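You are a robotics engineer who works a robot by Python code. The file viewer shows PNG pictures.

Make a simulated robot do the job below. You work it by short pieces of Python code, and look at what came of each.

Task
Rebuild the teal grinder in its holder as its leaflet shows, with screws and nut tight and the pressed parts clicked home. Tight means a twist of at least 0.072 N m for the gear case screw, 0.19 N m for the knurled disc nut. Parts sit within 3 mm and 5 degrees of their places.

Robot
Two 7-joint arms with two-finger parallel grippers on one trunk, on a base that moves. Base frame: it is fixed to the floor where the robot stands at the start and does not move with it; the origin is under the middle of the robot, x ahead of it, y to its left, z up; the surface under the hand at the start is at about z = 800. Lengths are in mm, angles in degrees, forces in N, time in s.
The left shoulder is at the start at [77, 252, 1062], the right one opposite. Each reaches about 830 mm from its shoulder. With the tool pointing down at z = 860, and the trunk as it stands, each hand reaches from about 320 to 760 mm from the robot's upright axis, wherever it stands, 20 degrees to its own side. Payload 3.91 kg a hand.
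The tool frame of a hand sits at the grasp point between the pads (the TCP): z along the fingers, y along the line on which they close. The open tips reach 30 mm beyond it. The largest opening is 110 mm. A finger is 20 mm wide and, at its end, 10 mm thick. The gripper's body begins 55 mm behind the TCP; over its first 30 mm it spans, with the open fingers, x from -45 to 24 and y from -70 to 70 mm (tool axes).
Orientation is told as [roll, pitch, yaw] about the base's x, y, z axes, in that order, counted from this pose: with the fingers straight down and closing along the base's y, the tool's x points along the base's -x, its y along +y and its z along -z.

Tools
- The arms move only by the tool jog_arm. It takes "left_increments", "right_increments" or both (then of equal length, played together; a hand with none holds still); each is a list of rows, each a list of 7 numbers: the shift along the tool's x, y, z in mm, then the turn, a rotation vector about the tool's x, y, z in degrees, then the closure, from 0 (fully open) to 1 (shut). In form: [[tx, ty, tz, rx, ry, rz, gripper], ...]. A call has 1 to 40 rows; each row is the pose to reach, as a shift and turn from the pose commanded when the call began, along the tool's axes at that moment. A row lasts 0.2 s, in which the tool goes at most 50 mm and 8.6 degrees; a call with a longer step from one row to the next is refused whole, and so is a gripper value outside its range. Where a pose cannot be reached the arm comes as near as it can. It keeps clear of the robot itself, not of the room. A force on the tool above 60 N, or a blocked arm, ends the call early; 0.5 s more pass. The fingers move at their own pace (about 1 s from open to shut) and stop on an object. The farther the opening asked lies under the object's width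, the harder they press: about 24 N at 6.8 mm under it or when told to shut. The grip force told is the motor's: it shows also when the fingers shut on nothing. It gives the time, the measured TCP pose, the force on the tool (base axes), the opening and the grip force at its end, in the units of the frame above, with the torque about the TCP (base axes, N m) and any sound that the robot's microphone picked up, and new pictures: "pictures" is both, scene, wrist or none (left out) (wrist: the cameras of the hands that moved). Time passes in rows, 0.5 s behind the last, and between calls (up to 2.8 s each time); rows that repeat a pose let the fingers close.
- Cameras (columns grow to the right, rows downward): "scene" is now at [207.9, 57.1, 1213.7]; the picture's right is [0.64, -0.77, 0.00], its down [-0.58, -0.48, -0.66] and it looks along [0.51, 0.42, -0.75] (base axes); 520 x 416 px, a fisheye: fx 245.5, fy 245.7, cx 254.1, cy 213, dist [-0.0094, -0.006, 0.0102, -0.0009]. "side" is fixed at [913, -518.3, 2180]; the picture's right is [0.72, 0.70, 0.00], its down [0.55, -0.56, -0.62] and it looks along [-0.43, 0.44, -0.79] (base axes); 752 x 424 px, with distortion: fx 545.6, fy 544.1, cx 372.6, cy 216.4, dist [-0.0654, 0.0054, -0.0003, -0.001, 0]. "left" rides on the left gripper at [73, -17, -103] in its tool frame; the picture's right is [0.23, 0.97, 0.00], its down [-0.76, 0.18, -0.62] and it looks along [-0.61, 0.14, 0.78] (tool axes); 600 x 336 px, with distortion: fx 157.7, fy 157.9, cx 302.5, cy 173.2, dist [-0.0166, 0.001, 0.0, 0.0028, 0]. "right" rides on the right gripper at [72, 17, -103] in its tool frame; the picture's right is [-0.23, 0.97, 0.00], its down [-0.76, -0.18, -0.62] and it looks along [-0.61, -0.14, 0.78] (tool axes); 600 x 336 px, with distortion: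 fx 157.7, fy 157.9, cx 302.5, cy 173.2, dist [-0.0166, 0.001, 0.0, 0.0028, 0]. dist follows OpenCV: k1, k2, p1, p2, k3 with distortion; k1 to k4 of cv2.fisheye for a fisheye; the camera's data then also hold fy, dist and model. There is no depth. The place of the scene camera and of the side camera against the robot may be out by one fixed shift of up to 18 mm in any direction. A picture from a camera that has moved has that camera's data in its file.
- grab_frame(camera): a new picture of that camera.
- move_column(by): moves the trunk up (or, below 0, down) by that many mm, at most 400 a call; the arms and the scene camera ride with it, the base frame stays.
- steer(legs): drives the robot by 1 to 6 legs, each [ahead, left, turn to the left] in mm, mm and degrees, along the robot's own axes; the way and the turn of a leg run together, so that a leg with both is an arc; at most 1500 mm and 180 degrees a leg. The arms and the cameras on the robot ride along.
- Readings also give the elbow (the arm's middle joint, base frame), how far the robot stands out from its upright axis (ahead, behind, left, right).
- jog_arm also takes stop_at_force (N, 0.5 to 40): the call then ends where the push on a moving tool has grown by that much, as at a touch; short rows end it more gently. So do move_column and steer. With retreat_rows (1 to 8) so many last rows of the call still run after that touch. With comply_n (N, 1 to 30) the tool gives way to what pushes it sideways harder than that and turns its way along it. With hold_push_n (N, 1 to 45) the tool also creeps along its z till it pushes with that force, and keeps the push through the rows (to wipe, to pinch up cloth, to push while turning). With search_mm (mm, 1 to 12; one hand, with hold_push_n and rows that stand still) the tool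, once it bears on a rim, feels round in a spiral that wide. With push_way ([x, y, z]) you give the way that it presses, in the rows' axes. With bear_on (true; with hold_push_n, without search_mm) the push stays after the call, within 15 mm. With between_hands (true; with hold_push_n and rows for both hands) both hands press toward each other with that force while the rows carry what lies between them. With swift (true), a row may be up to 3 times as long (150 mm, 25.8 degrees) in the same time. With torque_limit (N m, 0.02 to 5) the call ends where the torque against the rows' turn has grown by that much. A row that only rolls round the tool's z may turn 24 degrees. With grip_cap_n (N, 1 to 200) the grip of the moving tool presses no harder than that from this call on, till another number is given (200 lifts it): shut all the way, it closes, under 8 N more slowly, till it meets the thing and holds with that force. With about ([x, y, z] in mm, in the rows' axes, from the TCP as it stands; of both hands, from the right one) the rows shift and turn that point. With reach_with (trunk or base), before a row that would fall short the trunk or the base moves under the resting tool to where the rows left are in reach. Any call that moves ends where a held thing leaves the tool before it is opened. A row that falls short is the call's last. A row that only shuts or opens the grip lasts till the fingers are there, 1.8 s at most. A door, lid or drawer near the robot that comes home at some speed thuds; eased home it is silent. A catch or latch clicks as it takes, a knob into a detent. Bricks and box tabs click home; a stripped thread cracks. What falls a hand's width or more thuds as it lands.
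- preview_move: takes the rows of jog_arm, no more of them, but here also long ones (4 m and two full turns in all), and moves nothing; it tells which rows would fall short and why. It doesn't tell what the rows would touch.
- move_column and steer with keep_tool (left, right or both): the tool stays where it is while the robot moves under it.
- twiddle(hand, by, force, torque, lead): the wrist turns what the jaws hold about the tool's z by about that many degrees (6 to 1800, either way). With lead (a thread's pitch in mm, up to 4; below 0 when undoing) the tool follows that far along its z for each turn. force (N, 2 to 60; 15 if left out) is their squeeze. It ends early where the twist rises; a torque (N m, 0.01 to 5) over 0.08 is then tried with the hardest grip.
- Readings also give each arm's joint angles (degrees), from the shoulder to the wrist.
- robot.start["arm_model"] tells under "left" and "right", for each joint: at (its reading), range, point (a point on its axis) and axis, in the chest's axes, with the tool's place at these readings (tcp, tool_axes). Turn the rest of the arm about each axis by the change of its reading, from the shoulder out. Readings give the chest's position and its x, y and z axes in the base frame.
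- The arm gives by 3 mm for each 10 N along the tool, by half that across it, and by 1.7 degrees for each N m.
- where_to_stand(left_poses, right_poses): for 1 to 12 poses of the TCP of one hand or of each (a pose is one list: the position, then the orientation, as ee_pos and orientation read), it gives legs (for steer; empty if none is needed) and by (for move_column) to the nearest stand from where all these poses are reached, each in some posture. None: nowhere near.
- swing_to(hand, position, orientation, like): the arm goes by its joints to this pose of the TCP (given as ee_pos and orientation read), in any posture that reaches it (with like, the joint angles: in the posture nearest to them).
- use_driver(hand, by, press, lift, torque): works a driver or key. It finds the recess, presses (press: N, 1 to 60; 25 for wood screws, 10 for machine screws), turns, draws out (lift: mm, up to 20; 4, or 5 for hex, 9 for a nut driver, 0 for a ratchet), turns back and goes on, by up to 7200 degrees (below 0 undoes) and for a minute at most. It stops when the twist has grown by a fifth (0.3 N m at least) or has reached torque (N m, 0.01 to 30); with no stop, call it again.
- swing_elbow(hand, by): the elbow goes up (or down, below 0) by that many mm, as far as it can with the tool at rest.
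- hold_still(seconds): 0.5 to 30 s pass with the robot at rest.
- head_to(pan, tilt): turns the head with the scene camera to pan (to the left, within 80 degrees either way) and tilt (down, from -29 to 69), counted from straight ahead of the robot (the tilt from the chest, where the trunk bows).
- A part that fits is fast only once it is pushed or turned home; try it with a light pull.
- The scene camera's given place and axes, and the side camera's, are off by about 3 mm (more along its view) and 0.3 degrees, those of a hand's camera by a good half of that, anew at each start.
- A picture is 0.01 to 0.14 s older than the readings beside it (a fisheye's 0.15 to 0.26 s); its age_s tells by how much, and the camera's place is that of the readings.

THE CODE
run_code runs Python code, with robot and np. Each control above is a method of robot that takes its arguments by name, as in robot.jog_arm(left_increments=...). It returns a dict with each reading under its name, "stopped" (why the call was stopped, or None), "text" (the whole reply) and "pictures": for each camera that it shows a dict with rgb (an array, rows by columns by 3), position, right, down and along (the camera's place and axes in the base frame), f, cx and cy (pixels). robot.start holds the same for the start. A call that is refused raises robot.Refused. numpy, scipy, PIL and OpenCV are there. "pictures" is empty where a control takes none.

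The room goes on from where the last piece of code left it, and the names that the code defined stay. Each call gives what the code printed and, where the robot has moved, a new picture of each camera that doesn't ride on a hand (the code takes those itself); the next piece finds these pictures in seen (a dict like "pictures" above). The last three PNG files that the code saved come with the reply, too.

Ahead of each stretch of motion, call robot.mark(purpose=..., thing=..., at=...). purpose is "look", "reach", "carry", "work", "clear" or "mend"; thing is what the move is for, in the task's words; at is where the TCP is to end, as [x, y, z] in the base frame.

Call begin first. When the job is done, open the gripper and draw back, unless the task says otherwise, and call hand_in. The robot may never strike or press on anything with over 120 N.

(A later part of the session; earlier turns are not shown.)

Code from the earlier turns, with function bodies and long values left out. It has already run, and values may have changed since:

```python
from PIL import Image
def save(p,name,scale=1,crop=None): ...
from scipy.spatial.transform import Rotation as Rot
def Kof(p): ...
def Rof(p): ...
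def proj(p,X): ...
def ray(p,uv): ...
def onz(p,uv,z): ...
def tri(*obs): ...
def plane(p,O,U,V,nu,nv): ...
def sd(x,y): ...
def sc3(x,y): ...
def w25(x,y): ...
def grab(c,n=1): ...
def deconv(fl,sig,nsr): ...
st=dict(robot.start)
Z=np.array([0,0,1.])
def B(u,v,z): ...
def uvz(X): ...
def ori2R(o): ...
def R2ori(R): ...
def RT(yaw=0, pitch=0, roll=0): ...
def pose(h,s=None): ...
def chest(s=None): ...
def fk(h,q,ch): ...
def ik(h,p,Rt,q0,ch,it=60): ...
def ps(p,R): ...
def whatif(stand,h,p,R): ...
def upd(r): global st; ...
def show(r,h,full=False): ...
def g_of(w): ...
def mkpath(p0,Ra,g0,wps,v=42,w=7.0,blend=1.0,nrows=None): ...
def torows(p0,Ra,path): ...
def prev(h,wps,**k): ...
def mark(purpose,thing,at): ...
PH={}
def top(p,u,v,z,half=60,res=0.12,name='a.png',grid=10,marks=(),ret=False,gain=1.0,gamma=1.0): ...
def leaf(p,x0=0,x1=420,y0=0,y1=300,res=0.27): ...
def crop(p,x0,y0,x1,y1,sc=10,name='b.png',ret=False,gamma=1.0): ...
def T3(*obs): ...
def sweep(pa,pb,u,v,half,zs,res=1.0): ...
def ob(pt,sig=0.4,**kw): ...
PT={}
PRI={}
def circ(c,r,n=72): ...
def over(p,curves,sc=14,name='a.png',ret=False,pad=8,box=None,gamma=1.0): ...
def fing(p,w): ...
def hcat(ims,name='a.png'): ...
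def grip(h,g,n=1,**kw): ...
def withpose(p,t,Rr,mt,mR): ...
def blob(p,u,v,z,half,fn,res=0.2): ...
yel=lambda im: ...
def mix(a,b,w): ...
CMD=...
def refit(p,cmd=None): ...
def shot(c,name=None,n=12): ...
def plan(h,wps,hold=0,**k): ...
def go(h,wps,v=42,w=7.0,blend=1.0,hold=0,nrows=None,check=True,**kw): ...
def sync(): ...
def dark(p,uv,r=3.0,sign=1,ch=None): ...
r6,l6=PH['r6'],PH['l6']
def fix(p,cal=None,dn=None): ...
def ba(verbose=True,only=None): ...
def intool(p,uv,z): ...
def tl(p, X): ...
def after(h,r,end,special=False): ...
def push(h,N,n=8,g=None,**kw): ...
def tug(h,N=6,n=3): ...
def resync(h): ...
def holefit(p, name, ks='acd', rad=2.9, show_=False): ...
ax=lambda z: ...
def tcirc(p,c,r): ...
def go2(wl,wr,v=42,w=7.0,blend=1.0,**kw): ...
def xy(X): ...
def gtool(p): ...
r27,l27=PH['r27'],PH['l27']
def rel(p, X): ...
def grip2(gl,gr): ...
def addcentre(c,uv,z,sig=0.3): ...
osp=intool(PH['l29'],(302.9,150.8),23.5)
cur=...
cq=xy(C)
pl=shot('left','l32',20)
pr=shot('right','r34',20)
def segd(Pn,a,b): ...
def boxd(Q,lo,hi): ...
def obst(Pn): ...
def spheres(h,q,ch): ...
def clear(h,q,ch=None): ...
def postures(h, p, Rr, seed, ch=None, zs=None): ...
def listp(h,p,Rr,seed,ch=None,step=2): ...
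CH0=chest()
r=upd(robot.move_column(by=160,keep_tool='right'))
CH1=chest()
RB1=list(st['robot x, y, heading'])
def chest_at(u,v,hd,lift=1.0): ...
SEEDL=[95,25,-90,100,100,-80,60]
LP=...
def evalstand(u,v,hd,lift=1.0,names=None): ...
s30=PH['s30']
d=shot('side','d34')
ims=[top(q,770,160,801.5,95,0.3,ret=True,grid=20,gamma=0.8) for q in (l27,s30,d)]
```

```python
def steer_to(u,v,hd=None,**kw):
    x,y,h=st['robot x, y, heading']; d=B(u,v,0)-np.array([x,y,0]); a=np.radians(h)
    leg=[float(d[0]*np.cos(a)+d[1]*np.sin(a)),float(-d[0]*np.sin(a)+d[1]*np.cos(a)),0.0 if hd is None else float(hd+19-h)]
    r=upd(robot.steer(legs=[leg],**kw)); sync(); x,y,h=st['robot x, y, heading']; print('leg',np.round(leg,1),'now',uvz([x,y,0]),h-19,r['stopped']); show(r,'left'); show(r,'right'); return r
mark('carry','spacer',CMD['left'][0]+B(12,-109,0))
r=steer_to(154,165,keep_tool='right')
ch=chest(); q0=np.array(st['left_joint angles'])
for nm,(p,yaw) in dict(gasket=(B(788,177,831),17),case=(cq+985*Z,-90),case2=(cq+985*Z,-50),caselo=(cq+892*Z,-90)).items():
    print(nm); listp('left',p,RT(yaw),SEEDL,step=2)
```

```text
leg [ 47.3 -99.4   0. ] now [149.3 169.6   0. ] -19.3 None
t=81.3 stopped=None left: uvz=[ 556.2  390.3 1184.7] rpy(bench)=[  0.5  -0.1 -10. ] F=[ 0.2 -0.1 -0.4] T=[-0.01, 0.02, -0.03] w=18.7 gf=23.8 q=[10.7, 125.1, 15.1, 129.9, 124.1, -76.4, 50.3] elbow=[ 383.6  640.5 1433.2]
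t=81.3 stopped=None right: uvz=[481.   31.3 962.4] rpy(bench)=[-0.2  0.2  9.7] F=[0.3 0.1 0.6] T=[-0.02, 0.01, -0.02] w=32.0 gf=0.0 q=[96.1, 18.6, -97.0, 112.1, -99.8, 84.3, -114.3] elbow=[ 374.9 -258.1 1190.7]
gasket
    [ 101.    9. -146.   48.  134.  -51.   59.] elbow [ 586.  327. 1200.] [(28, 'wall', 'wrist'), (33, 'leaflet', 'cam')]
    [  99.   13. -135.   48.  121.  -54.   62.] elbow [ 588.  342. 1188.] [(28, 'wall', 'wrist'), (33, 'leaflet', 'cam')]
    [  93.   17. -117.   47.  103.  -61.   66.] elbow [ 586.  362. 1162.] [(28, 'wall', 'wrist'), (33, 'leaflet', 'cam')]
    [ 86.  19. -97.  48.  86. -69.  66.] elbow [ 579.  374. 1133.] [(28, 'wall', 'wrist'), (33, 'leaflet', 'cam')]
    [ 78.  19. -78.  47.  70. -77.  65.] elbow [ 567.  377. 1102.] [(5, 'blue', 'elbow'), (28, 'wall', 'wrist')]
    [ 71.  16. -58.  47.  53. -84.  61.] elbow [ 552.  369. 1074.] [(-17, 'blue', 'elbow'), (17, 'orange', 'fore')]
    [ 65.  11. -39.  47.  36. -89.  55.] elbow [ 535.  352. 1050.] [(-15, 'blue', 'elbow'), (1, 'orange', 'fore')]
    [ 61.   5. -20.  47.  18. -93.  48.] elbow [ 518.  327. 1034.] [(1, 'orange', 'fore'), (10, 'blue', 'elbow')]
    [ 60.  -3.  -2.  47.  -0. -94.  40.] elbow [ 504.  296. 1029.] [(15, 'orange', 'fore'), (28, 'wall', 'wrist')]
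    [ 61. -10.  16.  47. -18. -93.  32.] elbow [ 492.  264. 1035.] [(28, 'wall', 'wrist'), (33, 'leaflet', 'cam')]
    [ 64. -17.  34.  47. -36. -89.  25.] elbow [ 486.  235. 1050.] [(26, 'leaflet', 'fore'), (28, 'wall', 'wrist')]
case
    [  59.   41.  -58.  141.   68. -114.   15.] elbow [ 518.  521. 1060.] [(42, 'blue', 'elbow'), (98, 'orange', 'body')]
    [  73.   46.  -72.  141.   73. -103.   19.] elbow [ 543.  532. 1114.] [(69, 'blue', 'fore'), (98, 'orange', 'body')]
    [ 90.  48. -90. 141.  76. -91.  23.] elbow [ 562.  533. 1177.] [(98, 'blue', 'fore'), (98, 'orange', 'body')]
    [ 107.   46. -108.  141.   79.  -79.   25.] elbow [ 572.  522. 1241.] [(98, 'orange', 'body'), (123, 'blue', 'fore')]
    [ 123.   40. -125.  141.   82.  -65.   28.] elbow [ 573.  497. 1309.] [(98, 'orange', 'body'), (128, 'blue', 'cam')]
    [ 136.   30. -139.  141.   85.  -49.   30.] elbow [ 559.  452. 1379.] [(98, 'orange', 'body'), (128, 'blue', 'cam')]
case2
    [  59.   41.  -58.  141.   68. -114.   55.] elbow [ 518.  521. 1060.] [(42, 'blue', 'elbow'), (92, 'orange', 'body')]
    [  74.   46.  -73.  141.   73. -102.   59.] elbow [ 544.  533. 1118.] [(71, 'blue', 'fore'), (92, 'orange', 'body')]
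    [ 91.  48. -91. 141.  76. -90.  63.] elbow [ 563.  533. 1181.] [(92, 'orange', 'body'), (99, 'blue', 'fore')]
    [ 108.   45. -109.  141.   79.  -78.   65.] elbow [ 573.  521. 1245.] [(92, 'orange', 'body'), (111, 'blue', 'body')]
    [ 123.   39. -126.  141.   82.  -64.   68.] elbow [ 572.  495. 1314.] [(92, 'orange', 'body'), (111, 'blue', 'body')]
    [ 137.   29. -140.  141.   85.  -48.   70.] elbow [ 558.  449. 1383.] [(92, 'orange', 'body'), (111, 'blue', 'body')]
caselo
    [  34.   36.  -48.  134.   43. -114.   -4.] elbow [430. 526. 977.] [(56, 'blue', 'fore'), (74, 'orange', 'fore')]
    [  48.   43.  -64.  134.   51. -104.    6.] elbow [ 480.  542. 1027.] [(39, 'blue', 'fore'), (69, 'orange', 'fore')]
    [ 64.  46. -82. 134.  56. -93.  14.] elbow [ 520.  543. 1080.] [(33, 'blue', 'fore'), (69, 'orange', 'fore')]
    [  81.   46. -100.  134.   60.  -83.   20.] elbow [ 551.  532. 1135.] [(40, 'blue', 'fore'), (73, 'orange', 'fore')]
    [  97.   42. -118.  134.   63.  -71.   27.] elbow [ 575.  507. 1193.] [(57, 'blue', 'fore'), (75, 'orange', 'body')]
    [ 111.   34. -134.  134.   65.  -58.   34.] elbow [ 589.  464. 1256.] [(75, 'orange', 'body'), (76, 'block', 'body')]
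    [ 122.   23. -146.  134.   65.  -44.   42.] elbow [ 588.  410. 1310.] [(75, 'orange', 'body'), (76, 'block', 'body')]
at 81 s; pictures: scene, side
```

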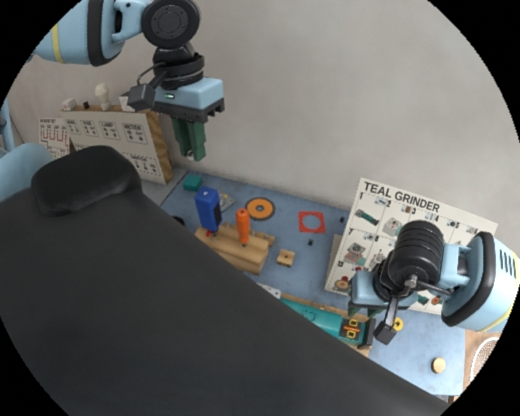

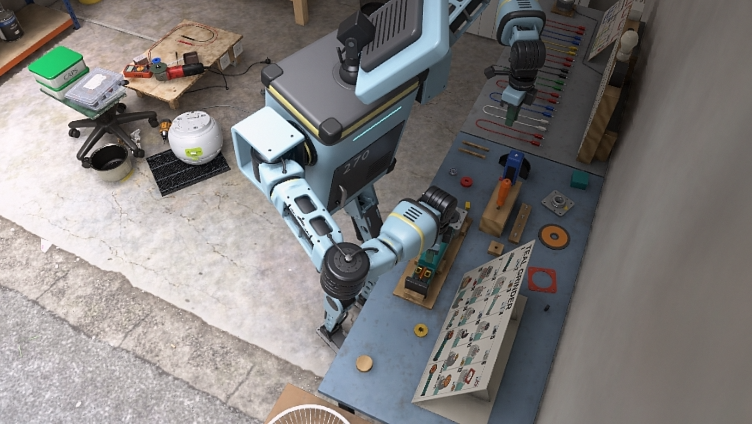

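```python
def simswing(h,q1,ch=None):
    ch=ch or chest(); q0=np.array(st[h+'_joint angles'])
    for t in np.linspace(0,1,11):
        q=q0+t*(np.array(q1)-q0); p,Rr,pts,_=fk(h,q,ch); print(round(t,1),uvz(p).round(0),'tilt',round(np.degrees(np.arccos(-Rr[2,2]))),'elbow',uvz(pts[3]).round(0),clear(h,q,ch))
Rl=RT(-50); tL=cq+990*Z
qT,e=ik('left',tL,Rl,[102,47,-103,141,78,-82,64],chest()); print(qT.round(1),e)
simswing('left',qT)
```

```text
[ 102.5   46.6 -102.4  141.5   79.4  -82.4   64.6] 0.1252449796465626
0.0 [ 557.  390. 1185.] tilt 1 elbow [ 385.  639. 1432.] [(212, 'blue', 'body'), (243, 'orange', 'body')]
0.1 [ 558.  420. 1163.] tilt 4 elbow [ 370.  673. 1392.] [(190, 'blue', 'body'), (227, 'orange', 'body')]
0.2 [ 554.  432. 1133.] tilt 8 elbow [ 364.  697. 1346.] [(160, 'blue', 'body'), (205, 'orange', 'body')]
0.3 [ 549.  425. 1101.] tilt 13 elbow [ 370.  708. 1299.] [(125, 'blue', 'body'), (176, 'orange', 'body')]
0.4 [ 542.  402. 1072.] tilt 16 elbow [ 387.  708. 1255.] [(88, 'blue', 'body'), (145, 'orange', 'body')]
0.5 [ 532.  368. 1048.] tilt 19 elbow [ 413.  696. 1218.] [(52, 'blue', 'body'), (114, 'orange', 'body')]
0.6 [ 520.  330. 1030.] tilt 20 elbow [ 446.  674. 1193.] [(33, 'blue', 'body'), (84, 'orange', 'body')]
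0.7 [ 505.  294. 1017.] tilt 18 elbow [ 482.  644. 1180.] [(39, 'blue', 'body'), (61, 'orange', 'body')]
0.8 [ 489.  264. 1007.] tilt 14 elbow [ 516.  608. 1182.] [(61, 'orange', 'body'), (68, 'blue', 'body')]
0.9 [476. 245. 998.] tilt 8 elbow [ 547.  568. 1198.] [(78, 'orange', 'body'), (94, 'blue', 'body')]
1.0 [470. 238. 990.] tilt 1 elbow [ 570.  527. 1226.] [(95, 'orange', 'body'), (112, 'blue', 'body')]
at 81 s; pictures: none, as the robot has not moved
```

```python
def swing(h,p,Rr,like):
    r=upd(robot.swing_to(hand=h,position=[float(x) for x in p],orientation=[float(x) for x in R2ori(Rr)],like=[float(x) for x in like])); CMD[h]=mix((p,Rr),pose(h),0.5); show(r,h); print(clear(h,st[h+'_joint angles'])); return r
mark('carry','spacer',tL)
r=swing('left',tL,Rl,qT)
pl=shot('left','l35'); pr=shot('right','r35',20)
cur=[circ(cq+918.5*Z,5.5),tcirc(pl,[osp[0],osp[1],31.4],6.3),tcirc(pl,[osp[0],osp[1],23.5],10)]+[circ(PT['hole_'+k],2.9) for k in 'abcd']
hcat([over(pl,cur,9,ret=True,box=(250,65,360,175),gamma=0.7),over(pr,cur,6,ret=True,box=(420,45,580,160),gamma=0.7)],'a.png')
```

```text
Traceback (most recent call last):
  File "code65", line 5, in <module>
    r=swing('left',tL,Rl,qT)
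  File "code65", line 3, in swing
    r=upd(robot.swing_to(hand=h,position=[float(x) for x in p],orientation=[float(x) for x in R2ori(Rr)],like=[float(x) for x in like])); CMD[h]=mix((p,Rr),pose(h),0.5); show(r,h); print(clear(h,st[h+'_joint angles'])); return r
          ~~~~~~~~~~~~~~^^^^^^^^^^^^^^^^^^^^^^^^^^^^^^^^^^^^^^^^^^^^^^^^^^^^^^^^^^^^^^^^^^^^^^^^^^^^^^^^^^^^^^^^^^^^^^^^^^^^^^^^^^^^^^^
Refused: it found no way there; nothing moved
at 81 s; pictures: scene, side
```

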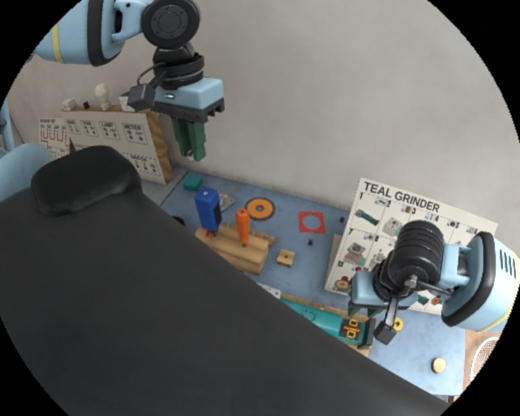

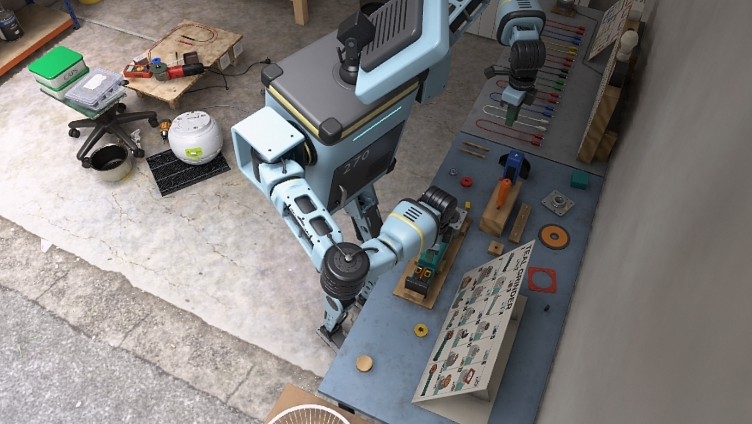

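```python
for (u,v,z,yaw) in [(470.5,238.4,990,-50),(470.5,238.4,960,-50),(470.5,238.4,990,-90),(470.5,238.4,890,-90),(495,255,1010,-50),(510,270,1030,-40)]:
    print((u,v,z,yaw),robot.where_to_stand(left_poses=[ps(B(u,v,z),RT(yaw))])['text'].replace('\n',' '),'|',prev('left',[(B(520,300,1060),RT(yaw*.7)),(B(u,v,z),RT(yaw))]))
qT,e=ik('left',B(500,255,1010),RT(-50),[102,47,-103,141,78,-82,64],chest()); print(qT.round(1),e); simswing('left',qT)
```

```text
(470.5, 238.4, 990, -50) legs: [] by: 0.0 | every row is in reach
(470.5, 238.4, 960, -50) legs: [] by: 0.0 | every row is in reach
(470.5, 238.4, 990, -90) legs: [] by: 0.0 | every row is in reach
(470.5, 238.4, 890, -90) legs: [] by: 0.0 | left hand would fall short: row 15 (row 15: joint 1, 2 at its end (1 is at the shoulder); short by 3.0 mm and 0.0 degrees; another posture of the arm reaches the last pose; with reach_with the robot looks for a place from which the rows are in reach)
(495, 255, 1010, -50) legs: [] by: 0.0 | every row is in reach
(510, 270, 1030, -40) legs: [] by: 0.0 | every row is in reach
[ 105.8   52.2 -100.9  139.2   84.2  -83.    56.3] 0.01430127755281395
0.0 [ 557.  390. 1185.] tilt 1 elbow [ 385.  639. 1432.] [(212, 'blue', 'body'), (243, 'orange', 'body')]
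0.1 [ 558.  420. 1167.] tilt 4 elbow [ 368.  672. 1395.] [(194, 'blue', 'body'), (231, 'orange', 'body')]
0.2 [ 556.  434. 1141.] tilt 8 elbow [ 361.  696. 1352.] [(168, 'blue', 'body'), (213, 'orange', 'body')]
0.3 [ 552.  430. 1113.] tilt 12 elbow [ 365.  708. 1308.] [(138, 'blue', 'body'), (189, 'orange', 'body')]
0.4 [ 547.  411. 1086.] tilt 16 elbow [ 380.  710. 1266.] [(104, 'blue', 'body'), (160, 'orange', 'body')]
0.5 [ 541.  381. 1063.] tilt 18 elbow [ 404.  701. 1231.] [(71, 'blue', 'body'), (132, 'orange', 'body')]
0.6 [ 533.  346. 1046.] tilt 19 elbow [ 435.  683. 1207.] [(50, 'blue', 'body'), (103, 'orange', 'body')]
0.7 [ 522.  312. 1034.] tilt 18 elbow [ 469.  658. 1195.] [(43, 'blue', 'body'), (79, 'orange', 'body')]
0.8 [ 512.  283. 1024.] tilt 14 elbow [ 503.  626. 1197.] [(55, 'blue', 'body'), (68, 'orange', 'body')]
0.9 [ 503.  264. 1016.] tilt 8 elbow [ 533.  592. 1213.] [(75, 'orange', 'body'), (76, 'blue', 'body')]
1.0 [ 500.  255. 1010.] tilt 1 elbow [ 557.  556. 1240.] [(88, 'orange', 'body'), (94, 'blue', 'body')]
at 81 s; pictures: scene, side
```

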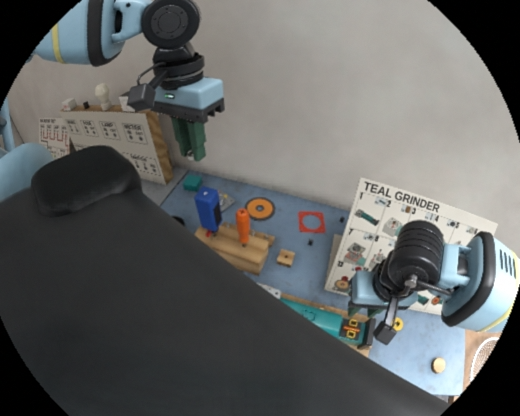

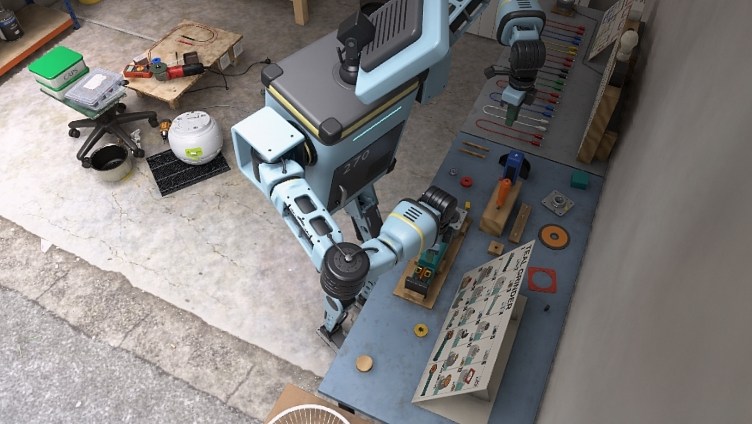

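```python
done=False
for (u,v,z,yaw) in [(500,255,1010,-50),(520,275,1050,-50),(540,290,1090,-45),(560,300,1120,-40)]:
    qT,e=ik('left',B(u,v,z),RT(yaw),[102,52,-100,138,82,-82,58],chest())
    try:
        mark('carry','spacer',B(u,v,z))
        r=swing('left',B(u,v,z),RT(yaw),qT); done=True; break
    except robot.Refused as ex: print((u,v,z),qT.round(0),ex)
```

```text
(500, 255, 1010) [104.  52. -99. 139.  84. -84.  56.] it found no way there; nothing moved
(520, 275, 1050) [109.  58. -96. 138.  92. -87.  49.] it found no way there; nothing moved
(540, 290, 1090) [114.  61. -93. 135.  98. -91.  48.] it found no way there; nothing moved
(560, 300, 1120) [117.  62. -91. 131. 102. -94.  48.] it found no way there; nothing moved
at 81 s; pictures: scene, side
```

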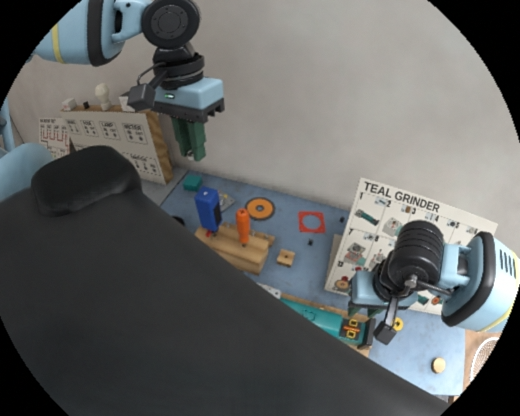

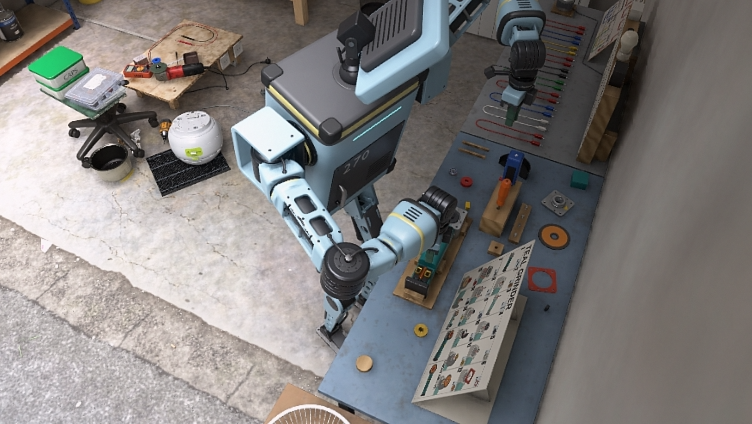

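```python
def simrows(h,wps,ch=None,verbose=True,**k):
    ch=ch or chest(); q=np.array(st[h+'_joint angles'],float); worst=(999,)
    for p,Rr,g in plan(h,wps,**k)[1]:
        q,e=ik(h,p,Rr,q,ch,30); c=clear(h,q,ch)
        if verbose: print(uvz(p).round(0),q.round(0),round(e),'elbow z',round(fk(h,q,ch)[2][3][2]),c)
        worst=min(worst,c[0])
    return q,worst
for yaw in(-30,-50,-70):
    wl=[(B(520,300,1070),RT(yaw*.7)),(cq+985*Z,RT(yaw)),(cq+895*Z,RT(yaw))]
    print(yaw,prev('left',wl))
simrows('left',wl)
```

```text
-30 every row is in reach
-50 every row is in reach
-70 every row is in reach
[ 555.  386. 1180.] [ 10. 125.  16. 131. 124. -75.  50.] 0 elbow z 1432 [(207, 'blue', 'body'), (238, 'orange', 'body')]
[ 550.  374. 1165.] [  6. 126.  18. 133. 122. -73.  48.] 0 elbow z 1433 [(192, 'blue', 'body'), (223, 'orange', 'body')]
[ 544.  359. 1144.] [  1. 127.  20. 135. 120. -68.  45.] 0 elbow z 1434 [(172, 'blue', 'body'), (204, 'orange', 'body')]
[ 537.  343. 1125.] [ -4. 129.  23. 137. 117. -64.  43.] 0 elbow z 1436 [(152, 'blue', 'body'), (185, 'orange', 'body')]
[ 531.  327. 1104.] [-10. 132.  25. 138. 114. -60.  41.] 0 elbow z 1437 [(133, 'blue', 'body'), (164, 'orange', 'body')]
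[ 524.  311. 1084.] [-15. 135.  27. 139. 111. -56.  40.] 0 elbow z 1437 [(116, 'blue', 'body'), (142, 'orange', 'body')]
[ 515.  294. 1062.] [-21. 139.  29. 140. 106. -52.  40.] 0 elbow z 1436 [(103, 'blue', 'body'), (121, 'orange', 'body')]
[ 500.  274. 1035.] [-27. 145.  31. 142. 100. -47.  43.] 0 elbow z 1432 [(97, 'blue', 'body'), (105, 'orange', 'body')]
[ 484.  254. 1007.] [-38. 146.  38. 142.  91. -49.  47.] 0 elbow z 1397 [(92, 'orange', 'body'), (104, 'blue', 'body')]
[472. 240. 975.] [-50. 146.  45. 141.  82. -55.  50.] 0 elbow z 1346 [(84, 'orange', 'body'), (114, 'blue', 'body')]
[471. 238. 936.] [-59. 146.  46. 138.  73. -57.  53.] 0 elbow z 1301 [(70, 'orange', 'body'), (115, 'blue', 'body')]
[470. 238. 905.] [-65. 146.  45. 136.  67. -57.  54.] 2 elbow z 1274 [(65, 'orange', 'body'), (89, 'block', 'body')]
[470. 238. 895.] [-65. 146.  43. 135.  66. -54.  54.] 6 elbow z 1273 [(62, 'orange', 'body'), (81, 'block', 'body')]
at 81 s; pictures: scene, side
```

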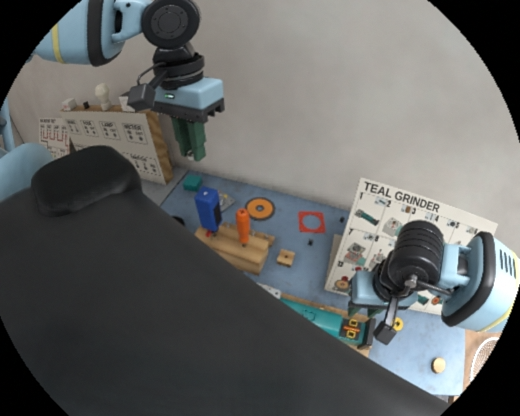

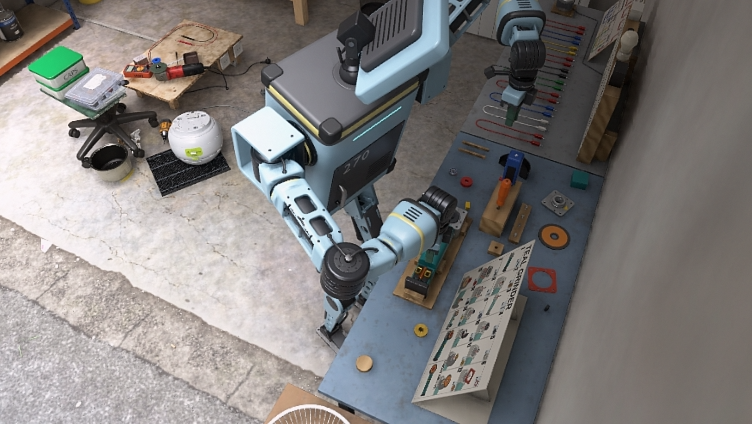

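```python
ch=chest(); q0=np.array(st['left_joint angles']); cands=[]
def pathstats(h,q0,q1,ch):
    tl_=[];cl=[];P_=[]
    for t in np.linspace(0,1,9):
        q=q0+t*(q1-q0); p,Rr,_,_=fk(h,q,ch); tl_.append(np.degrees(np.arccos(min(1,-Rr[2,2])))); cl.append(clear(h,q,ch)[0][0]); P_.append(p)
    P_=np.array(P_); return round(max(tl_)),min(cl),round(segd(P_,P_[0],P_[-1]).max()),round(min(P_[0,2],P_[-1,2])-P_[:,2].min())
for (u,v,z) in [(500,255,1010),(540,300,1060),(560,350,1090),(560,390,1120),(520,350,1060)]:
    for yaw in(-20,-50):
        for q in postures('left',B(u,v,z),RT(yaw),[102,52,-100,138,82,-82,58],ch):
            if q[1]<88: cands.append((pathstats('left',q0,q,ch),(u,v,z,yaw),q))
cands.sort(key=lambda c:c[0][0])
for c in cands[:25]: print(c[0],c[1],c[2].round(0))
```

```text
(5, 145, 60, 0) (560, 390, 1120, -20) [  73.   74.  -40.  134.   98. -110.   56.]
(5, 145, 58, 0) (560, 390, 1120, -20) [  65.   71.  -31.  134.   97. -114.   57.]
(5, 144, 60, 0) (560, 390, 1120, -50) [  73.   74.  -40.  134.   98. -110.   26.]
(5, 145, 58, 0) (560, 390, 1120, -50) [  65.   71.  -31.  134.   97. -114.   27.]
(5, 87, 67, 0) (520, 350, 1060, -20) [  58.   65.  -36.  143.   88. -111.   67.]
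(5, 87, 67, 0) (520, 350, 1060, -20) [  54.   63.  -31.  143.   87. -114.   67.]
(5, 88, 67, 0) (520, 350, 1060, -50) [  58.   66.  -36.  143.   88. -110.   37.]
(5, 87, 67, 0) (520, 350, 1060, -50) [  54.   63.  -31.  143.   87. -114.   37.]
(6, 113, 71, 0) (560, 350, 1090, -20) [  66.   63.  -37.  134.   91. -114.   63.]
(6, 113, 71, 0) (560, 350, 1090, -50) [  66.   63.  -37.  134.   91. -114.   33.]
(6, 144, 63, 1) (560, 390, 1120, -20) [  81.   76.  -50.  134.   99. -107.   56.]
(6, 143, 63, 1) (560, 390, 1120, -50) [  82.   77.  -50.  134.   99. -107.   26.]
(6, 87, 68, 0) (520, 350, 1060, -20) [  66.   69.  -45.  143.   89. -106.   68.]
(6, 88, 68, 0) (520, 350, 1060, -50) [  66.   69.  -46.  143.   89. -105.   38.]
(7, 113, 71, 0) (560, 350, 1090, -20) [  70.   66.  -43.  134.   92. -111.   63.]
(7, 113, 71, 0) (560, 350, 1090, -50) [  71.   66.  -44.  134.   92. -111.   33.]
(7, 87, 68, 0) (520, 350, 1060, -20) [  74.   71.  -55.  143.   90. -102.   68.]
(7, 87, 68, 0) (520, 350, 1060, -50) [  75.   71.  -56.  143.   90. -101.   38.]
(8, 112, 72, 0) (560, 350, 1090, -20) [  79.   68.  -53.  134.   93. -106.   62.]
(8, 112, 72, 0) (560, 350, 1090, -50) [  79.   69.  -53.  134.   94. -106.   32.]
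(8, 143, 65, 2) (560, 390, 1120, -20) [  90.   78.  -60.  134.  100. -104.   55.]
(8, 142, 65, 2) (560, 390, 1120, -50) [  91.   78.  -60.  134.  100. -104.   25.]
(8, 86, 70, 0) (520, 350, 1060, -20) [ 83.  73. -65. 143.  91. -98.  68.]
(8, 87, 70, 0) (520, 350, 1060, -50) [ 84.  73. -66. 143.  91. -98.  38.]
(9, 80, 82, 2) (540, 300, 1060, -20) [  68.   55.  -46.  136.   85. -113.   72.]
at 81 s; pictures: none, as the robot has not moved
```

```python
tries=[c for c in cands if c[1]==(540,300,1060,-50) and c[0][0]<=13 and c[2][5]>-108]+[c for c in cands if c[1]==(560,350,1090,-50) and c[0][0]<=10 and c[2][5]>-108]+[c for c in cands if c[1]==(560,390,1120,-20) and c[0][0]<=8 and c[2][5]>-111]
for c in tries:
    u,v,z,yaw=c[1]
    try:
        mark('carry','spacer',B(u,v,z))
        r=swing('left',B(u,v,z),RT(yaw),c[2]); print('OK',c); break
    except robot.Refused as ex: print(c[0],c[1],c[2].round(0),ex)
```

```text
(10, 81, 80, 0) (540, 300, 1060, -50) [  77.   59.  -57.  136.   88. -107.   42.] it found no way there; nothing moved
(11, 81, 78, 0) (540, 300, 1060, -50) [  85.   61.  -66.  136.   89. -102.   42.] it found no way there; nothing moved
(13, 81, 76, 0) (540, 300, 1060, -50) [ 94.  62. -76. 136.  91. -97.  42.] it found no way there; nothing moved
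t=85.3 stopped=None left: uvz=[ 559.5  349.7 1089.8] rpy(bench)=[  0.2   0.1 -50.2] F=[0.8 0.5 0.6] T=[0.02, 0.01, 0.01] w=18.7 gf=23.8 q=[78.4, 68.3, -52.6, 133.9, 93.3, -106.5, 32.0] elbow=[ 487.9  634.4 1192.8]
[(117, 'blue', 'body'), (148, 'orange', 'body')]
OK ((8, 112, 72, 0), (560, 350, 1090, -50), array([  79.13001114,   68.63540306,  -53.30623479,  134.2071997 ,
         93.54484079, -106.00128495,   32.28041705]))
at 85 s; pictures: scene, side
```

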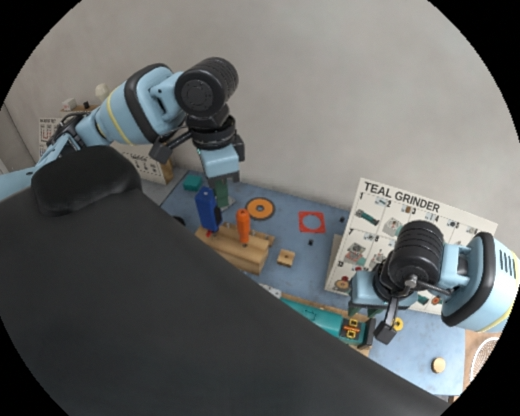

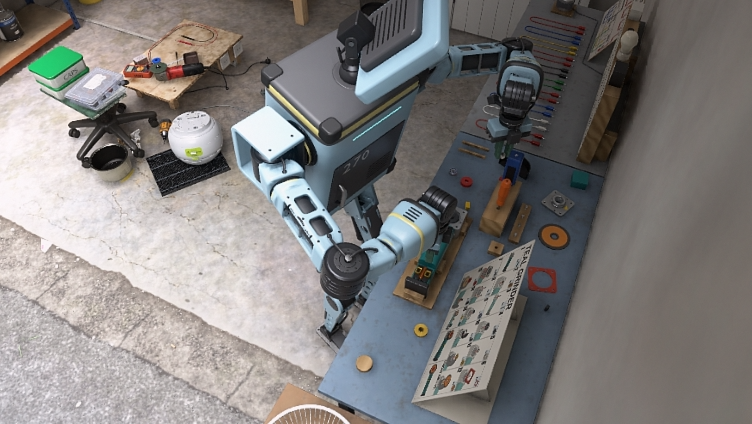

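```python
Rl=RT(-55); tL=cq+962*Z-Rl@np.array([osp[0],osp[1],0])
wl=[(B(505,275,1050),RT(-53)),(tL+25*Z,Rl),(tL,Rl)]
simrows('left',wl+[(cq+898*Z,Rl)])
print(prev('left',wl+[(cq+898*Z,Rl)]))
```

```text
[ 554.  343. 1086.] [  78.   67.  -53.  135.   93. -106.   33.] 0 elbow z 1189 [(113, 'blue', 'body'), (144, 'orange', 'body')]
[ 539.  321. 1074.] [  78.   63.  -55.  137.   91. -106.   38.] 0 elbow z 1178 [(104, 'blue', 'body'), (132, 'orange', 'body')]
[ 518.  293. 1059.] [  77.   57.  -58.  139.   88. -107.   44.] 0 elbow z 1162 [(101, 'blue', 'body'), (119, 'orange', 'body')]
[ 499.  269. 1037.] [  75.   52.  -61.  141.   84. -106.   49.] 0 elbow z 1143 [(101, 'blue', 'body'), (108, 'orange', 'body')]
[ 482.  251. 1008.] [  72.   48.  -66.  141.   77. -106.   52.] 0 elbow z 1122 [(83, 'blue', 'fore'), (96, 'orange', 'body')]
[472. 240. 974.] [  69.   46.  -70.  140.   70. -104.   52.] 0 elbow z 1102 [(63, 'blue', 'fore'), (85, 'orange', 'body')]
[470. 238. 937.] [  65.   46.  -74.  138.   63. -100.   50.] 0 elbow z 1086 [(48, 'blue', 'fore'), (71, 'orange', 'body')]
[470. 238. 908.] [ 62.  46. -76. 136.  58. -97.  48.] 0 elbow z 1075 [(39, 'blue', 'fore'), (67, 'orange', 'body')]
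[470. 238. 898.] [ 61.  46. -77. 135.  56. -96.  47.] 0 elbow z 1072 [(36, 'blue', 'fore'), (67, 'orange', 'body')]
every row is in reach
at 85 s; pictures: scene, side
```

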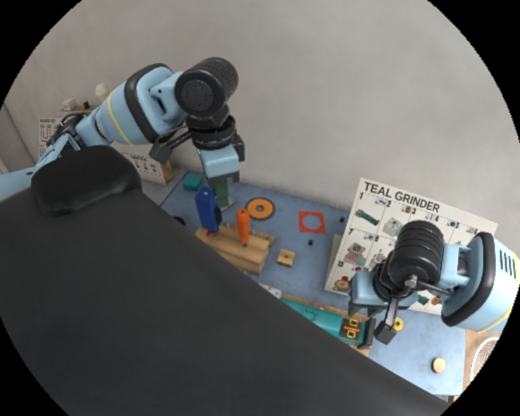

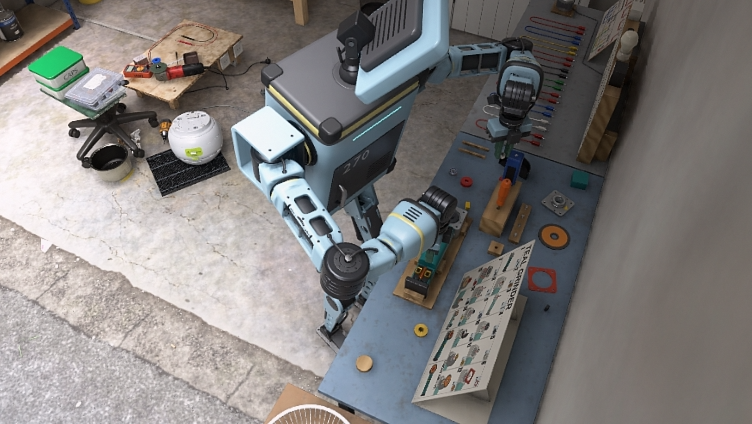

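```python
def elbow(h,by):
    r=upd(robot.swing_elbow(hand=h,by=by)); CMD[h]=mix(CMD[h],pose(h),0.5); show(r,h); print(clear(h,st[h+'_joint angles'])); return r
mark('carry','spacer',tL)
r=elbow('left',130)
print(simrows('left',wl+[(cq+898*Z,Rl)],verbose=False))
r=go('left',wl,v=40); print(clear('left',st['left_joint angles']))
pl=shot('left','l35'); pr=shot('right','r35',20)
cur=[circ(cq+918.5*Z,5.5),tcirc(pl,[osp[0],osp[1],31.4],6.3),tcirc(pl,[osp[0],osp[1],23.5],10)]+[circ(PT['hole_'+k],2.9) for k in 'abcd']
hcat([over(pl,cur,9,ret=True,box=(250,65,360,175),gamma=0.7),over(pr,cur,6,ret=True,box=(420,45,580,160),gamma=0.7)],'a.png')
```

```text
t=87.9 stopped=None left: uvz=[ 559.6  349.8 1089.4] rpy(bench)=[  0.2   0.2 -50.2] F=[0.9 0.8 0.7] T=[-0.01, -0.01, 0.0] w=18.7 gf=23.7 q=[145.8, 67.7, -129.4, 133.7, 101.8, -80.8, 28.5] elbow=[ 472.9  641.2 1322.7]
[(116, 'blue', 'body'), (147, 'orange', 'body')]
(array([ 113.10148297,   33.36916896, -134.94726486,  134.47865644,
         66.38412467,  -56.62289271,   68.82382004]), (67, 'orange', 'body'))
t=89.8 stopped=None left: uvz=[470.2 236.4 962.3] rpy(bench)=[ -0.3  -0.1 -54.9] F=[-0.7 -0.4  1.2] T=[0.02, 0.01, -0.01] w=18.7 gf=24.0 q=[119.5, 39.5, -125.9, 140.1, 77.9, -64.1, 63.6] elbow=[ 577.9  492.9 1292.4]
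   | left joints allow a turn about the tool's z of: [240.0, -110.0]
    err [-0.3 -1.7  0.3] [-0.3  0.1  0.1] 8 rows
[(80, 'orange', 'body'), (109, 'blue', 'body')]
at 90 s; pictures: scene, side, a.png
```

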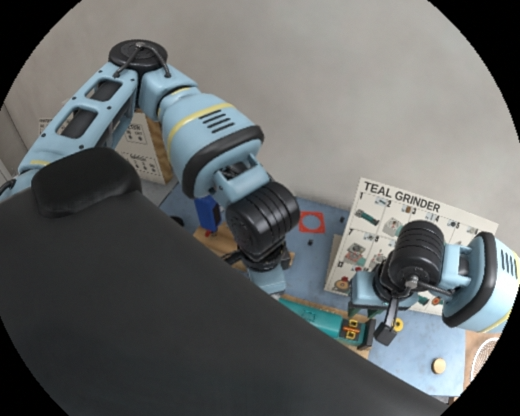

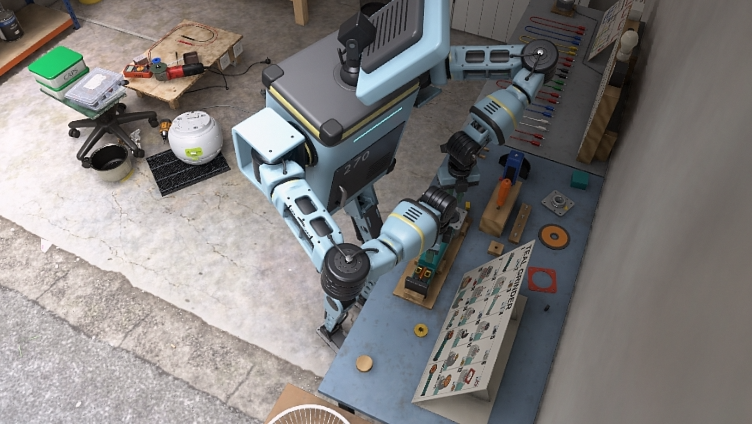

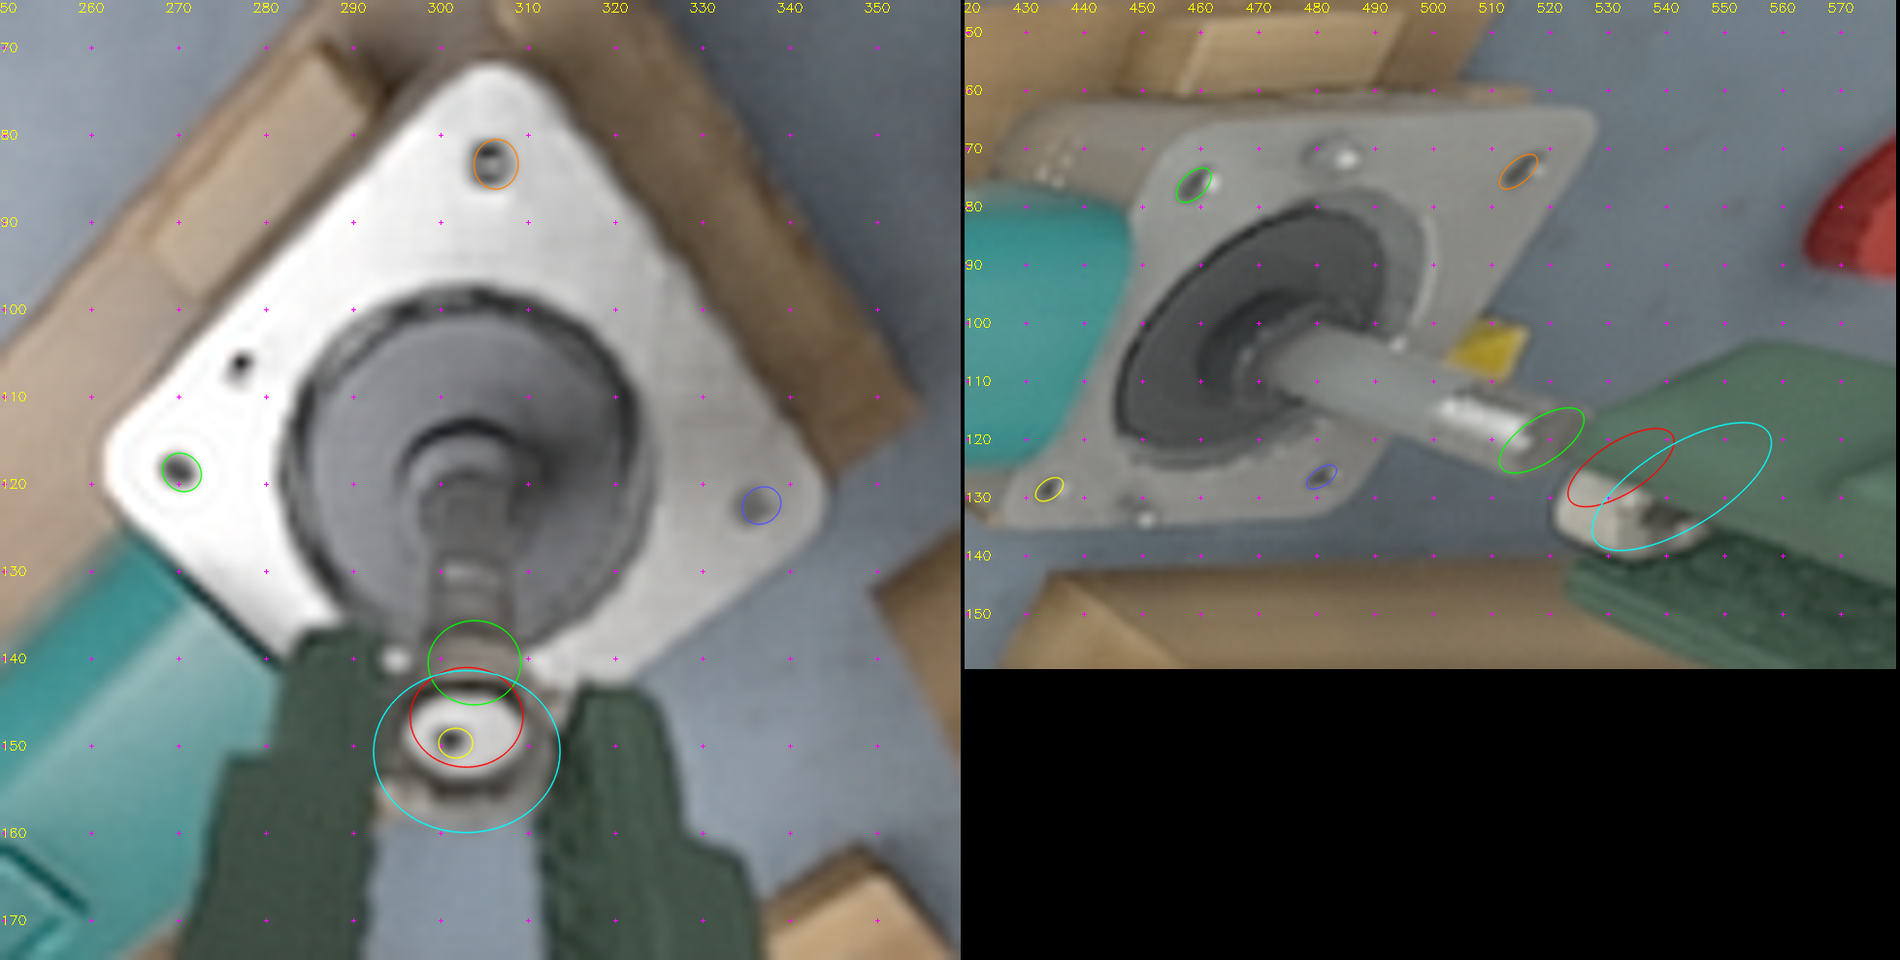

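```python
l35,r35=PH['l35'],PH['r35']
ob('hole_a',0.3,l35=(305.7,83.3),r35=(515.2,73.7)); ob('hole_b',0.3,l35=(336.3,122.7),r35=(481.3,126.2)); ob('hole_c',0.3,l35=(301.5,149.5),r35=(434.6,128.6)); ob('hole_d',0.3,l35=(269.9,118.6),r35=(459.5,76.2))
ob('sptop',0.4,r35=(519.7,120.0)); PRI['sptop']=(np.array([470.5,238.4,919]),[0.3,0.3,10])
ba(only=['sptop','hole_a']); C=np.mean([PT['hole_'+k] for k in 'abcd'],0); cq=xy(C)
osp=intool(l35,(302.9,150.8),23.5)
d=xy(C-tl(l35,[osp[0],osp[1],31])[0]); print(osp,uvz(C),uvz(d),uvz(tl(l35,[0,0,0])[0]))
q=xy(CMD['left'][0]+d)
mark('carry','spacer',q+902*Z)
r=go('left',[(q+956*Z,Rl),(q+895*Z,Rl)],v=9,blend=0.3,stop_at_force=7)
pl=shot('left','l36'); pr=shot('right','r36',20)
hcat([crop(pl,250,95,360,195,9,ret=True,gamma=0.7),crop(pr,420,60,540,160,7,ret=True,gamma=0.7)],'a.png')
```

```text
left [-0.53 -0.   -2.58  0.21 -0.08 -0.1 ]; right [-0.06 -0.28 -1.07  0.08  0.23  0.1 ]; scene [ 4.83  6.39 10.29  0.39 -0.03 -0.12]; side [-3.7   7.63 10.41  0.03 -0.06  0.1 ]; 
hole_a [440.  269.3 861.9] sd [0.3 0.4 0.6] s1[-0.1  0.2] d1[0.2 0.2] left0[-0.1  0.1] r6[-0.4 -0. ] l6[0.1 0.2] s6[ 0.1 -0.2] r7[-0.4 -0. ] l18[-0.1 -0.1] r8[ 0.4 -0.3] r9[0.2 0. ] r12[ 0.6 -0.1] r13[-0.1 -0. ] r14[0.  0.1] r15[-0.   0.1] r16[-0.2  0. ] r19[ 0.1 -0.2] r21[ 0.5 -0.3] r24[-0.   0.1] l24[0.  0.1] s22[ 0.3 -0.2] r30[0.1 0.2] l30[0.  0.1] l35[0.2 0.1] r35[0.1 0. ]
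sptop [470.5 238.4 918.7] sd [0.3 0.3 0.8] r35[-0.   0.1]
[ 0.31  0.19 23.5 ] [470.6 238.3 862. ] [0.2 0.5 0. ] [470.5 237.6 962.3]
t=91.3 stopped=stopped in row 4 (left hand): the force on the tool changed by as much as was asked; the commanded pose now lies on the row's line, as far along as the tool got left: uvz=[470.9 237.6 950.7] rpy(bench)=[ -0.3  -0.1 -54.9] F=[ 0.7 -0.5 -0.9] T=[-0.01, 0.03, -0.02] w=18.7 gf=24.5 q=[117.6, 39.3, -126.6, 139.4, 75.5, -63.7, 64.0] elbow=[ 579.1  490.5 1280.6]
   | left joints allow a turn about the tool's z of: [240.0, -110.0]
   | stopped in row 4 (left hand): the force on the tool changed by as much as was asked; the commanded pose now lies on the row's line, as far along as the tool got
    err [ 0.4 -0.5 55.7] [-0.3  0.1  0.1] 10 rows
at 91 s; pictures: scene, side, a.png
```

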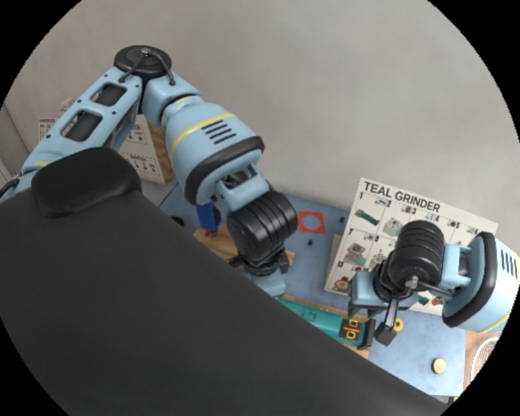

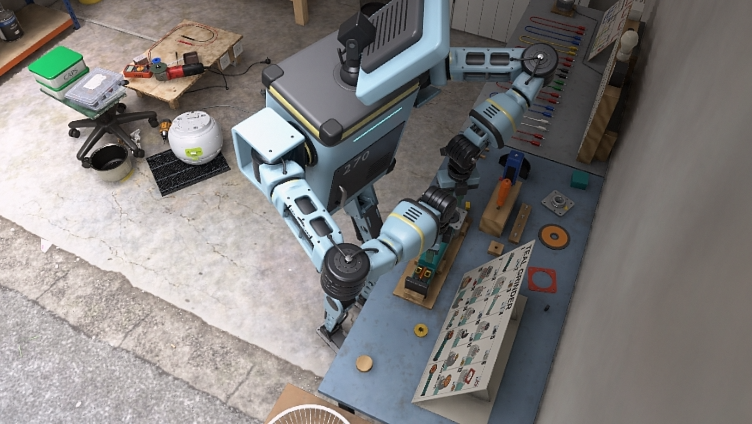

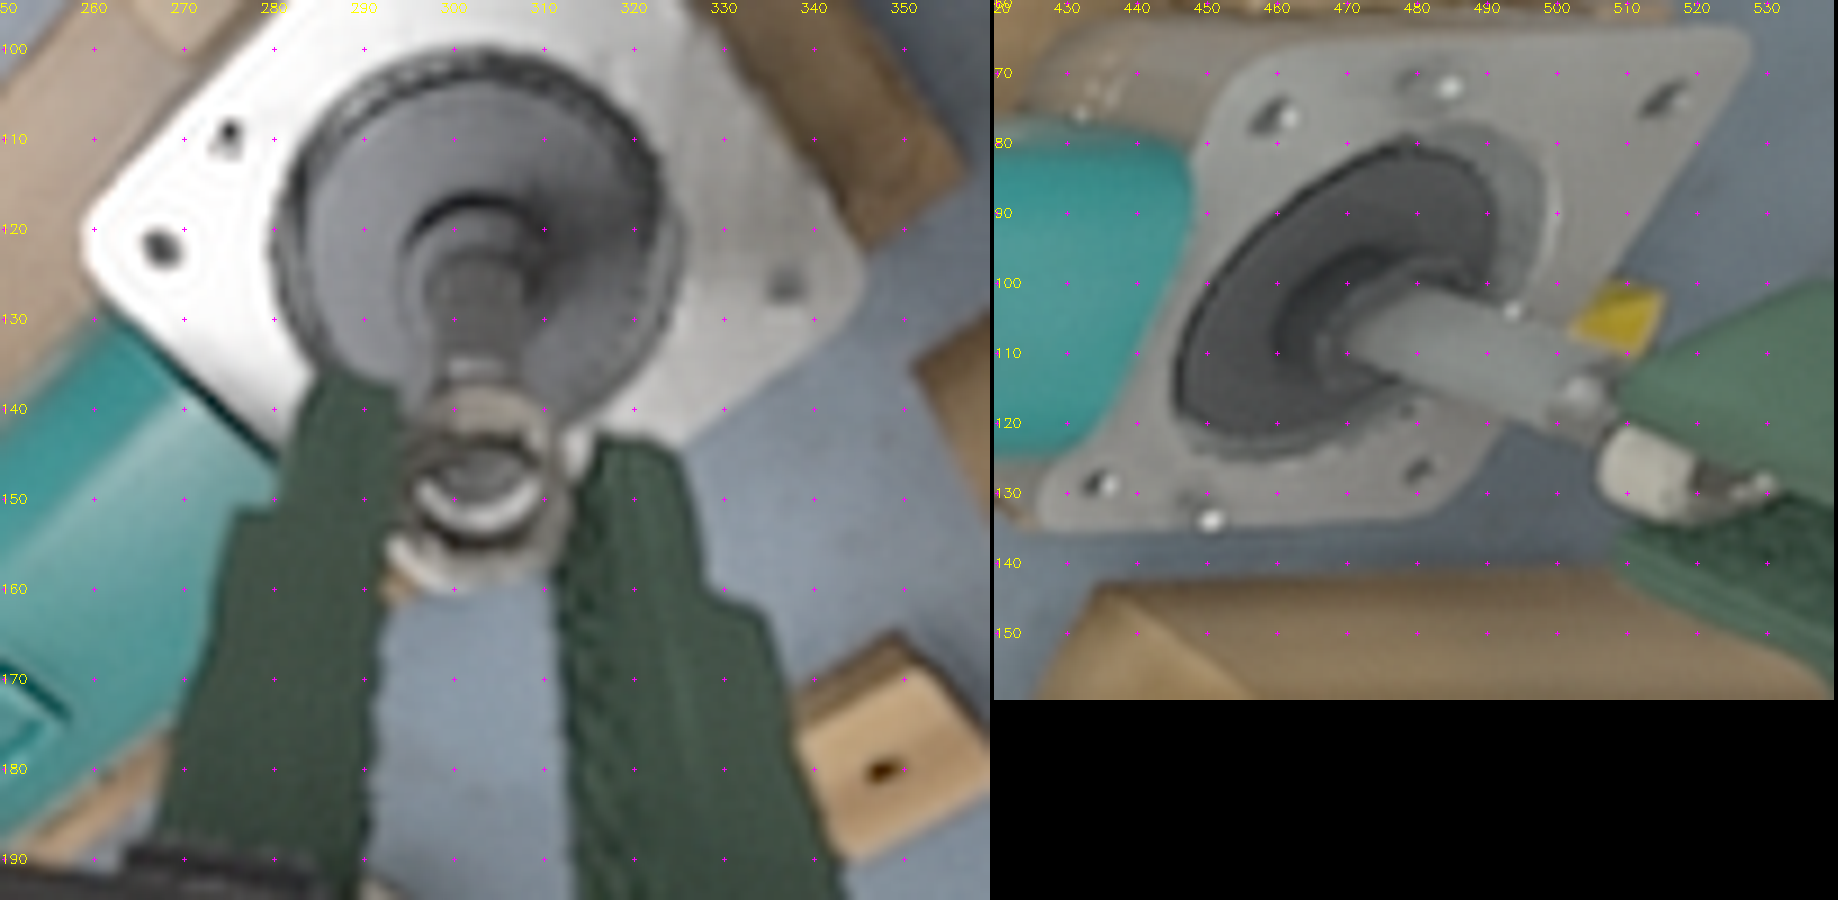

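```python
import inspect
pl=PH['l36']; pr=PH['r36']
a=crop(pl,270,115,336,200,12,ret=True)
print(proj(pr,B(470.6,238.3,918.7)))
show({'text':''},'left')
print(uvz(CMD['left'][0]))
hcat([a,np.array(Image.fromarray(pr['rgb']).resize((1000,560)))])
```

```text
[[518.67219845 120.5825753 ]]
t=91.3 stopped=None left: uvz=[470.9 237.6 950.7] rpy(bench)=[ -0.3  -0.1 -54.9] F=[ 0.7 -0.5 -0.9] T=[-0.01, 0.03, -0.02] w=18.7 gf=24.5 q=[117.6, 39.3, -126.6, 139.4, 75.5, -63.7, 64.0] elbow=[ 579.1  490.5 1280.6]
   | 
[470.9 237.6 950.7]
at 91 s; pictures: a.png
```

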